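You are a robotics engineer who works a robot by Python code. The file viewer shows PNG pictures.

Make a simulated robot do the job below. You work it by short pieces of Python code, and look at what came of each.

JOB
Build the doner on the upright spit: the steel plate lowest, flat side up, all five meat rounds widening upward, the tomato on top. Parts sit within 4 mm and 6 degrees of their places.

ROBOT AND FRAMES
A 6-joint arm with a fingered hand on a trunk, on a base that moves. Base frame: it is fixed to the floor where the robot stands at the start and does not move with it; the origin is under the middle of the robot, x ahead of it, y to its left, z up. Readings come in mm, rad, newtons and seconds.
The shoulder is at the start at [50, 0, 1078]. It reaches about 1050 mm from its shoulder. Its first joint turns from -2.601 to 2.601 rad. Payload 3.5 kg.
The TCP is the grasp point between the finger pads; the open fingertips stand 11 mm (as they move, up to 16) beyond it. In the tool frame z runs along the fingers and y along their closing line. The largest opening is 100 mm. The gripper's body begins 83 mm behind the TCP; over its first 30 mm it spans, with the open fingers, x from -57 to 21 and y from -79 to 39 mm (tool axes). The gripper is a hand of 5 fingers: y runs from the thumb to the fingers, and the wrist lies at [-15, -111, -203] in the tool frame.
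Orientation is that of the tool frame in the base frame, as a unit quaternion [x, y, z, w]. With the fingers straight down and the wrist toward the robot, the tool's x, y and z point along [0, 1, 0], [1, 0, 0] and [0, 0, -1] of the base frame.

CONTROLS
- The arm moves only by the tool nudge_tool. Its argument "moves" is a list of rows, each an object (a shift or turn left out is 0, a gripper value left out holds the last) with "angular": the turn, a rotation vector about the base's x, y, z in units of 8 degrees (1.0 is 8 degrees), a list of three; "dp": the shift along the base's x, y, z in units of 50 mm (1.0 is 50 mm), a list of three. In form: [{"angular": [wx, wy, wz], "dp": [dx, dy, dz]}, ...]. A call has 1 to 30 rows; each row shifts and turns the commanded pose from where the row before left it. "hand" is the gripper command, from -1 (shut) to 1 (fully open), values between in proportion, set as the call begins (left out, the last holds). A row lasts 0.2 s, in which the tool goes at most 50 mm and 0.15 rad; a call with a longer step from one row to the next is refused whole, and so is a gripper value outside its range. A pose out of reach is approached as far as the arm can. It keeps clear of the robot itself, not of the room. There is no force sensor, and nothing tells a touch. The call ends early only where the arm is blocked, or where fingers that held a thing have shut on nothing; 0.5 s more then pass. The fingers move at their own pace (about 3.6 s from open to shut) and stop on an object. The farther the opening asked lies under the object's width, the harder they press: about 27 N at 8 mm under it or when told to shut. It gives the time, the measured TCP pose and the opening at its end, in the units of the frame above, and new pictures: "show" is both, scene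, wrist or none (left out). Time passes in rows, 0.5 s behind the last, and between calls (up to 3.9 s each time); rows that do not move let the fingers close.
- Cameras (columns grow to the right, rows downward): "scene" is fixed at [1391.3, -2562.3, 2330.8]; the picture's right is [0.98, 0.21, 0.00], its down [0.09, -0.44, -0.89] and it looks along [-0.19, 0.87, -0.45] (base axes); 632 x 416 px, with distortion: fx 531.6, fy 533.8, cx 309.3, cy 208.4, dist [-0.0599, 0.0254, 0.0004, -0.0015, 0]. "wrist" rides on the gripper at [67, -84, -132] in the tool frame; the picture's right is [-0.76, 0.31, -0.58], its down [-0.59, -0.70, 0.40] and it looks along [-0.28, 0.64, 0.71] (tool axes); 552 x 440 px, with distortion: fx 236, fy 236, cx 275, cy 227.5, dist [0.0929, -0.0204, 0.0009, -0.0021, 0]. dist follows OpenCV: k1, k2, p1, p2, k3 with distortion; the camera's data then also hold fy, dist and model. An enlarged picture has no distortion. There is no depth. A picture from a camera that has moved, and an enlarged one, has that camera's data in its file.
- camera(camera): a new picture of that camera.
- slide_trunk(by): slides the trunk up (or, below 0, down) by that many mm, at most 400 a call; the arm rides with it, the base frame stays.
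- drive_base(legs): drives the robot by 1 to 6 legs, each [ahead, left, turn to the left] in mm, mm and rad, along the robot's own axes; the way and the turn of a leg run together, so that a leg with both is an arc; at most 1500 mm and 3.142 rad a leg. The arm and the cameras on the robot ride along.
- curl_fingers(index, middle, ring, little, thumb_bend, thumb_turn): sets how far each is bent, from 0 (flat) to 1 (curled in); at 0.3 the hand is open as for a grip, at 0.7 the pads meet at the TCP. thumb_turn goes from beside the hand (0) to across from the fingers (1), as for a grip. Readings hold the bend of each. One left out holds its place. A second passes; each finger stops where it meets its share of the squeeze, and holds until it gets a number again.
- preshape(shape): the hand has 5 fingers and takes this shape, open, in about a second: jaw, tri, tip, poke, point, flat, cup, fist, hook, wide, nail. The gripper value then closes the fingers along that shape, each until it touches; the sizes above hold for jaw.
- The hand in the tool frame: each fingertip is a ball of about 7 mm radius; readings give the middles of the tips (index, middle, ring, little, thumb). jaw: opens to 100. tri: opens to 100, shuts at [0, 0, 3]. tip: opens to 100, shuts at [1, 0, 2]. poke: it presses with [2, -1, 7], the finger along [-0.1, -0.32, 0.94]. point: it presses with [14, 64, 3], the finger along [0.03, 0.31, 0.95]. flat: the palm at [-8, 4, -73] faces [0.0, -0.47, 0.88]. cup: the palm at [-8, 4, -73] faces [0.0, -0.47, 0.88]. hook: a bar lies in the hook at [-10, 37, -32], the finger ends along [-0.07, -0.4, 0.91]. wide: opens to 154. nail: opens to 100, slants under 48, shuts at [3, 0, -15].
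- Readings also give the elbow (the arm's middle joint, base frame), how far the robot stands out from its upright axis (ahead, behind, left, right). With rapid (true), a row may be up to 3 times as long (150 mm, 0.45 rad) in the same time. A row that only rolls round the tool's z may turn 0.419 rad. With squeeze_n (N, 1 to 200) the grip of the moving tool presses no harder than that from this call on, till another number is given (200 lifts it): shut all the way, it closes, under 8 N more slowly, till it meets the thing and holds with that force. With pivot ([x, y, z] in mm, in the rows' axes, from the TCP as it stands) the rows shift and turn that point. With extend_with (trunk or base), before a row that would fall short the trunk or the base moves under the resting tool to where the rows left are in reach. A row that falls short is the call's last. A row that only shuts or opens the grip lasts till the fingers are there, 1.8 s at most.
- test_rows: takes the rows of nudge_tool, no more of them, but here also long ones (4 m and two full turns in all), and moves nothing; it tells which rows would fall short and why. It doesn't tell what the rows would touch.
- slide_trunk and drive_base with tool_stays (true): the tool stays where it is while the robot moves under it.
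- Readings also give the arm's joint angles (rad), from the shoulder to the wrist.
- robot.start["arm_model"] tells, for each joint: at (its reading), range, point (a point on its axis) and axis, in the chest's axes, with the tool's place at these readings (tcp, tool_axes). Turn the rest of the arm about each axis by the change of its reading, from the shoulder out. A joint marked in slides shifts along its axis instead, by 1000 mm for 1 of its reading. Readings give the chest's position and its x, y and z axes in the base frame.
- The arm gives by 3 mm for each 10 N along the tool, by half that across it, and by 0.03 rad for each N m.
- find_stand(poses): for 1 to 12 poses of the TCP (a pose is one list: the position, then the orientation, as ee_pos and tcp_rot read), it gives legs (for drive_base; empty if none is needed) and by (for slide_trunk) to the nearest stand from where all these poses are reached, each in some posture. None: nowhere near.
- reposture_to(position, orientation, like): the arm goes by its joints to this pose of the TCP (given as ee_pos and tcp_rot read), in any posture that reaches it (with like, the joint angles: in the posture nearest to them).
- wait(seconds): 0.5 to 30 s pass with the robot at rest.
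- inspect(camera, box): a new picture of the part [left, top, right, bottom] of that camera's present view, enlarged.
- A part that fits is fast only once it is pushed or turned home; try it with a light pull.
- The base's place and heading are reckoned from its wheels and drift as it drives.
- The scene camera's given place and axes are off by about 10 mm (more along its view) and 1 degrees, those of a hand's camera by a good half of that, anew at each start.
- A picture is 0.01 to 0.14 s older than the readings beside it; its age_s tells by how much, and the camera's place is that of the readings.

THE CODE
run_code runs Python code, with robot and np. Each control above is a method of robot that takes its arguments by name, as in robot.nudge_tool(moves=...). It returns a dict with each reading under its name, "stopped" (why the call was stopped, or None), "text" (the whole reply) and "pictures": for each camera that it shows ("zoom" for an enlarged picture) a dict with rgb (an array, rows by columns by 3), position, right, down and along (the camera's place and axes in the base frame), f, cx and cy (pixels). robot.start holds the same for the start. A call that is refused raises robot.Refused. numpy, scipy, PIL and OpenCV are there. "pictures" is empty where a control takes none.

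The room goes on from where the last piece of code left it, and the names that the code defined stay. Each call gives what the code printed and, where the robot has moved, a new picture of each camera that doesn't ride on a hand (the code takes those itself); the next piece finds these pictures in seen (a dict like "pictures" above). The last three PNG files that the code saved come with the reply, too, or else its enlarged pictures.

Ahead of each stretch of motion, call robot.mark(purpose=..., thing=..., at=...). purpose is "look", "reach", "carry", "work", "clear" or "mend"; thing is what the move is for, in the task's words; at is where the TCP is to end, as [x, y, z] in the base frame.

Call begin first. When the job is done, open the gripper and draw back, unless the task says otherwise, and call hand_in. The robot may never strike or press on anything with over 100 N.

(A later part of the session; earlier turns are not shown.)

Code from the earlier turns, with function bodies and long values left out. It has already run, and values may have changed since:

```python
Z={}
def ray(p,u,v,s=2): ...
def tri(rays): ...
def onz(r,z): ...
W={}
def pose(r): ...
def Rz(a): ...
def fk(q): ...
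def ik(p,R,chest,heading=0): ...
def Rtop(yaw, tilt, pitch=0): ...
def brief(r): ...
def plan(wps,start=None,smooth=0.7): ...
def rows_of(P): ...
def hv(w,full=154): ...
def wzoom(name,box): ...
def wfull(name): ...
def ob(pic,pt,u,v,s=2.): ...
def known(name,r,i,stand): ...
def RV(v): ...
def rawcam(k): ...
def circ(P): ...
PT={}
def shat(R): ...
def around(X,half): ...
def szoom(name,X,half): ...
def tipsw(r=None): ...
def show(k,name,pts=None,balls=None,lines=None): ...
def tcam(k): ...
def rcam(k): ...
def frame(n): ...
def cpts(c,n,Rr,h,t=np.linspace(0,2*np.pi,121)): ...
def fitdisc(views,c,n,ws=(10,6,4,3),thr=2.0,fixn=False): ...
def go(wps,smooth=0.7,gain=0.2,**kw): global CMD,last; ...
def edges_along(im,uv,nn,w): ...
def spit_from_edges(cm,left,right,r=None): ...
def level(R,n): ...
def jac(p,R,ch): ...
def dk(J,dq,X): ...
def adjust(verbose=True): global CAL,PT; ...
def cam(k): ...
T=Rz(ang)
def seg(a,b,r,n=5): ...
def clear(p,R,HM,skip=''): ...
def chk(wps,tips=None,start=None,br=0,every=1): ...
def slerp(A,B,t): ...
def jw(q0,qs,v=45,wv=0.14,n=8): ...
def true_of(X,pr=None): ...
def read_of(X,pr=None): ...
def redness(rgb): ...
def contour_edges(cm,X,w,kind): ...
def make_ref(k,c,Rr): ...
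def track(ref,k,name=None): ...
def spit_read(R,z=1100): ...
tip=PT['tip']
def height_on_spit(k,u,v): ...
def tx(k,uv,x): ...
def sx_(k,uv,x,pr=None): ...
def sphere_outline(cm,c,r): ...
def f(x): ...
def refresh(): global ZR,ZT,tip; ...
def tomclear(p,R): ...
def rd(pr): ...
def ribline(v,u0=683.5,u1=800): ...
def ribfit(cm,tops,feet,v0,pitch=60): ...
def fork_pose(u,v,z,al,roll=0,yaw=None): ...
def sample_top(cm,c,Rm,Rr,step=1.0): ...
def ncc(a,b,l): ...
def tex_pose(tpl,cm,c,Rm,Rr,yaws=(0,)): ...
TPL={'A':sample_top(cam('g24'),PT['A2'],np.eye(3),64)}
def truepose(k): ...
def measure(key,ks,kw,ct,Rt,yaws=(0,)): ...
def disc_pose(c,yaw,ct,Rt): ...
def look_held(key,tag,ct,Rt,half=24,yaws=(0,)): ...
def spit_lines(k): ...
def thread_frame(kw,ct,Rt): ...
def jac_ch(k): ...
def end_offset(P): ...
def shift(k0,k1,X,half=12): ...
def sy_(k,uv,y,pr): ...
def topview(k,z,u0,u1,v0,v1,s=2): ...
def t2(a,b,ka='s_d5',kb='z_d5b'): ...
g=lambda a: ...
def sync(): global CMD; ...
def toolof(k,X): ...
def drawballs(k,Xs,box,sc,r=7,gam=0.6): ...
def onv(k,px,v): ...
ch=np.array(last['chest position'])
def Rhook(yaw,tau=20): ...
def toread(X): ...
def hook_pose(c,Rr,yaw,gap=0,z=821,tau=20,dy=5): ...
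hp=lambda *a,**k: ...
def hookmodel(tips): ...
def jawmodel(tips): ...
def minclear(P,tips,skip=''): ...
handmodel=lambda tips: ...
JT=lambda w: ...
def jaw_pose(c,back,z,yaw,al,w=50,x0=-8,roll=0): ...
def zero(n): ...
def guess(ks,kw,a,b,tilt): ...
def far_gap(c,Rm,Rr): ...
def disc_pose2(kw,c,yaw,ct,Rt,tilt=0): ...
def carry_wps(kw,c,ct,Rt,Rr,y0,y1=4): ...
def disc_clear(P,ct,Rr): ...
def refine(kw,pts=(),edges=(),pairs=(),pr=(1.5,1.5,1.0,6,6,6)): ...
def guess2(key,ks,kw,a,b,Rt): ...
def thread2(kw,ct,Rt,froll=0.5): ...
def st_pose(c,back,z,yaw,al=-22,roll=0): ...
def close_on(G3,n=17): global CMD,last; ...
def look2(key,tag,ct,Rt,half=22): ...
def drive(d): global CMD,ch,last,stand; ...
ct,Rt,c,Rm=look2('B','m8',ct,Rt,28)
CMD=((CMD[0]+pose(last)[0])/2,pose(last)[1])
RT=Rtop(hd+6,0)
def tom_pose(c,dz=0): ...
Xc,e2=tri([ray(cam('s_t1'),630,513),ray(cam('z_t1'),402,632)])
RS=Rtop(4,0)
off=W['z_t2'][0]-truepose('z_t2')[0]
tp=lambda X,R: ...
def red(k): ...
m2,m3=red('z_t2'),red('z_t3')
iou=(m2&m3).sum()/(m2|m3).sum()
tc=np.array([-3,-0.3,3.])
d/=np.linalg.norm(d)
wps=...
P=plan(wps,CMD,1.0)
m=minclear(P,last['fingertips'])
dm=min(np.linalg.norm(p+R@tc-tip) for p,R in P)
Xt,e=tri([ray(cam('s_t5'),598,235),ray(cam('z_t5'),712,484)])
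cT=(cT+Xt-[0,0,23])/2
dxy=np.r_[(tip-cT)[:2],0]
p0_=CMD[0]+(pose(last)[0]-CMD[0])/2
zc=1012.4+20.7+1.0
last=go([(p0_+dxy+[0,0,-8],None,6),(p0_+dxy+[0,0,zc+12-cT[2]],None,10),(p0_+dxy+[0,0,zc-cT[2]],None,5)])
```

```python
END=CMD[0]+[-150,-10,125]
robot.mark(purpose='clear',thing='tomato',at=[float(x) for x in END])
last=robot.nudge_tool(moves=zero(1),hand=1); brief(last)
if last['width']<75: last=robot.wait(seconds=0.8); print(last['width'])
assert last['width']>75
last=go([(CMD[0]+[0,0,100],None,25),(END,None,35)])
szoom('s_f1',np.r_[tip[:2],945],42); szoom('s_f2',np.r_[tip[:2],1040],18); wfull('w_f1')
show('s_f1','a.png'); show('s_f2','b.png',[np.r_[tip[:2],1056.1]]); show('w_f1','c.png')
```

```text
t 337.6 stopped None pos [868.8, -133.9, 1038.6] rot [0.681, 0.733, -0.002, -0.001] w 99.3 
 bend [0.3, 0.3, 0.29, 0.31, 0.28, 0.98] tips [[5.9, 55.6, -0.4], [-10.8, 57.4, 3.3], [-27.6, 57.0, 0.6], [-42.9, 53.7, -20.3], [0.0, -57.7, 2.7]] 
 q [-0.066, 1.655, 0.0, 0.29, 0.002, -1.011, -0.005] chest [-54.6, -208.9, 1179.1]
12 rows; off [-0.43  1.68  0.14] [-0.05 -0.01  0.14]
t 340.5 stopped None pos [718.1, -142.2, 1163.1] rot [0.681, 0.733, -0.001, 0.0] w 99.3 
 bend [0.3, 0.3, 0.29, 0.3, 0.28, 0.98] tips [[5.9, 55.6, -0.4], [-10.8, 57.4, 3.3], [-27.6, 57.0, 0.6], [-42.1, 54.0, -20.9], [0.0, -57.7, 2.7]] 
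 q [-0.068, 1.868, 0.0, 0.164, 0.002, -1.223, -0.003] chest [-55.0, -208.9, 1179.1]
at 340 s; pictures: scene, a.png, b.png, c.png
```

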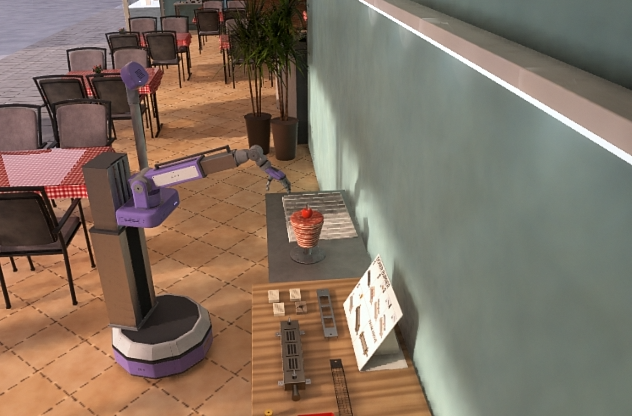

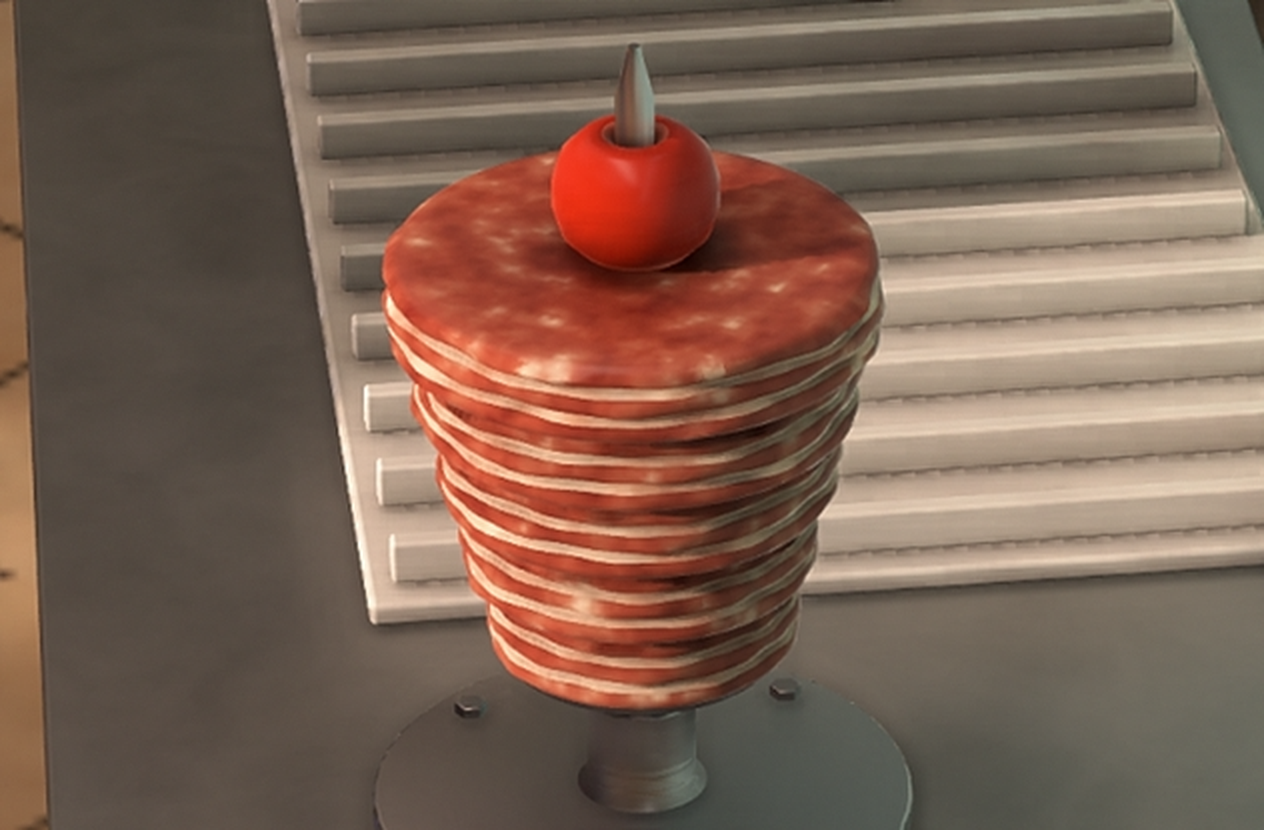

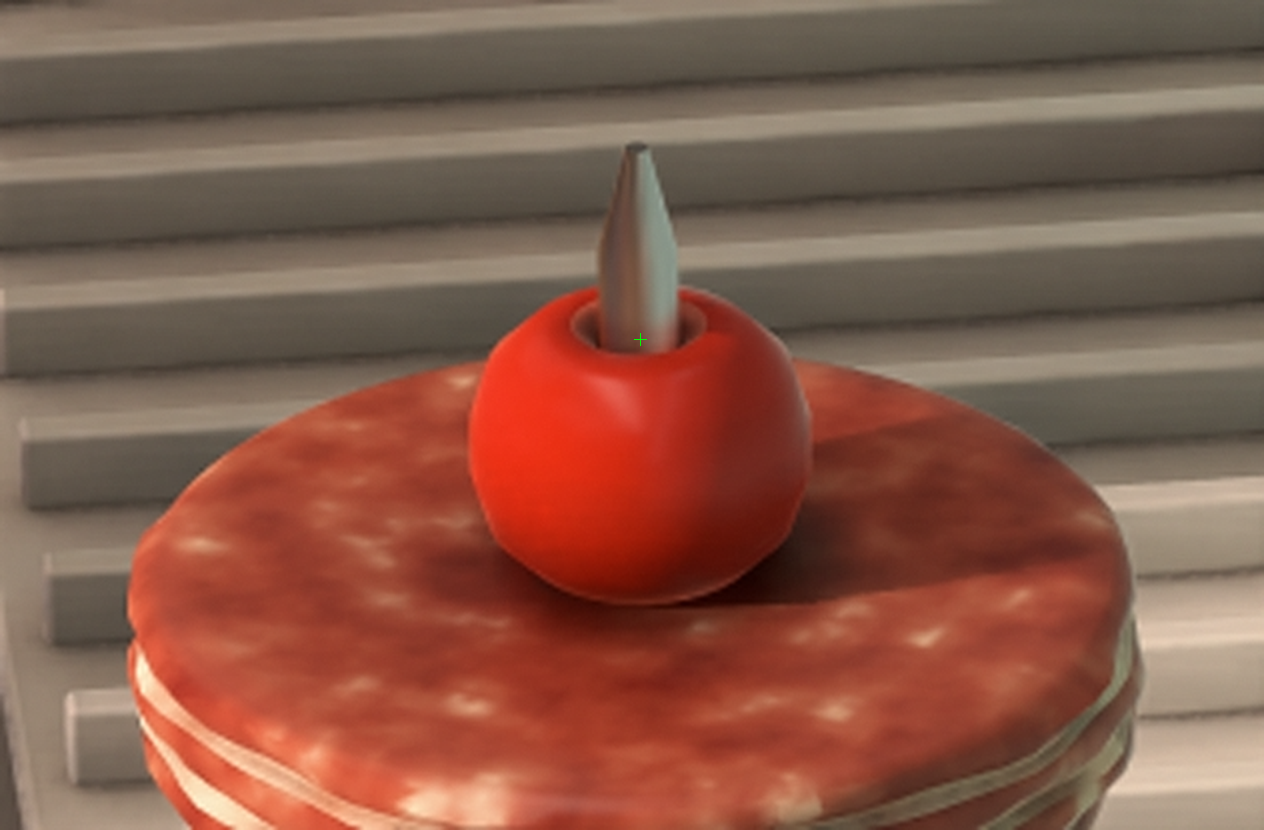

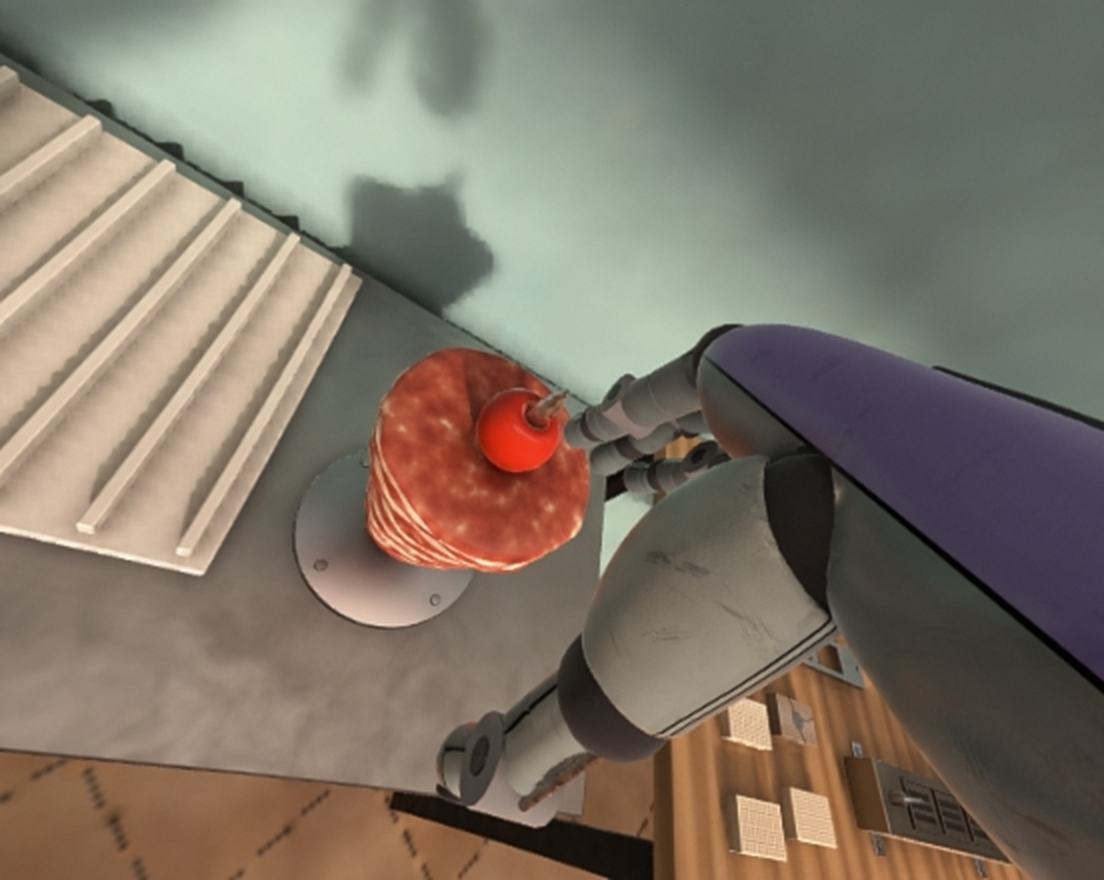

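```python
wzoom('z_f2',[175,160,315,290]); 
Xt=height_on_spit('s_f2',638,324); print('tomato top',Xt,'expected',1011.3-(838.7-809.3)+32+(826.3-782.5))
print('tomato body centre',height_on_spit('s_f2',640,443))
Rm0=truepose('w_m8')[1]@Rt; Rm0=level(Rm0,np.array([0,0,1.]))
for k in('s_f1','z_f2'):
    c_,R_,q_=tex_pose(TPL['B'],cam(k),np.r_[tip[:2],1012.9],Rm0,88,yaws=(-6,-3,0,3,6)); print(k,c_-np.r_[tip[:2],0],R_[:2,2]*57.3,q_)
print('board corner now',onz(ray(cam('s_f1'),372,608),790.8)@T,'at first',PT['board']@T)
show('z_f2','c.png',[np.r_[tip[:2],Xt[2]]])
```

```text
tomato top [ 865.65 -136.61 1059.08] expected 1057.6999999999998
tomato body centre [ 865.79 -136.57 1035.65]
s_f1 [  -0.15   -0.25 1012.49] [-0.14  0.07] 0.6369868516921997
z_f2 [  -0.42    2.83 1012.  ] [-1.14 -1.05] 0.5516366958618164
board corner now [ 697.89 -244.72  790.8 ] at first [1071.1  -239.79  789.01]
at 340 s; pictures: c.png
```

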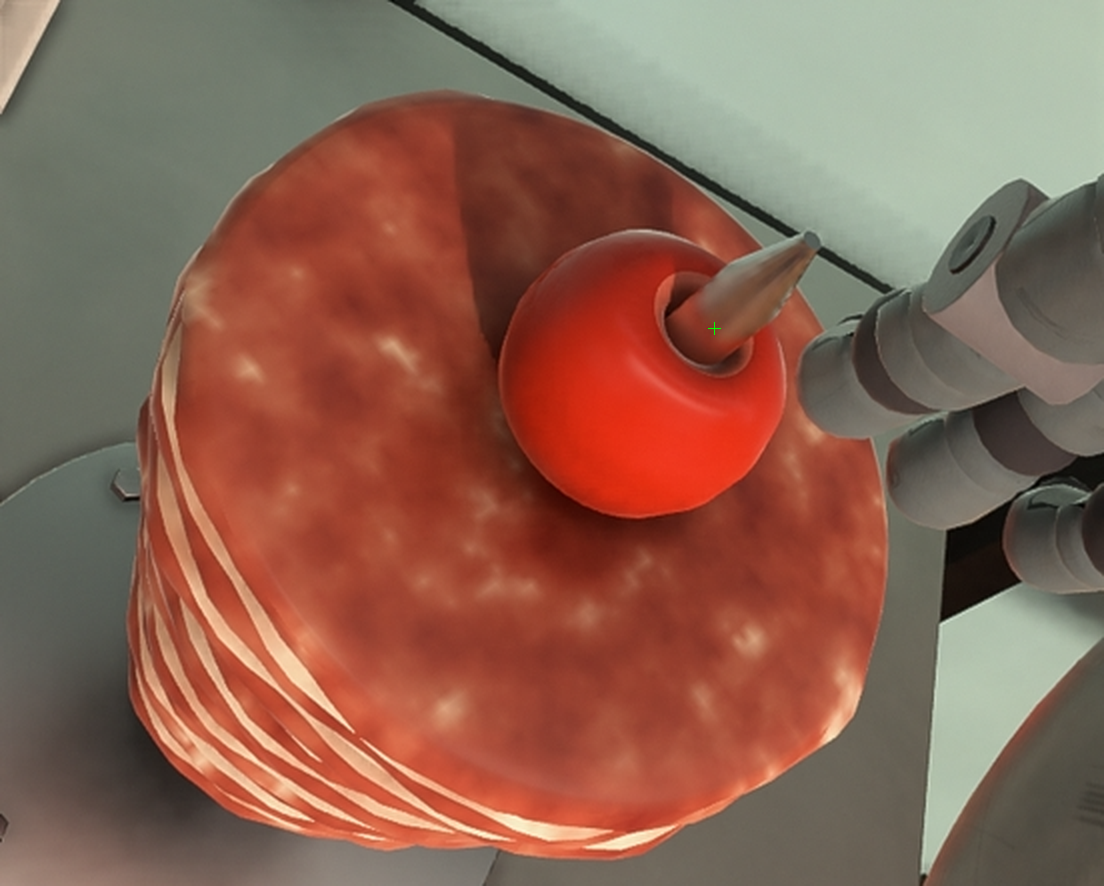

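Request:
hand_in()

```text
Handed in.
```

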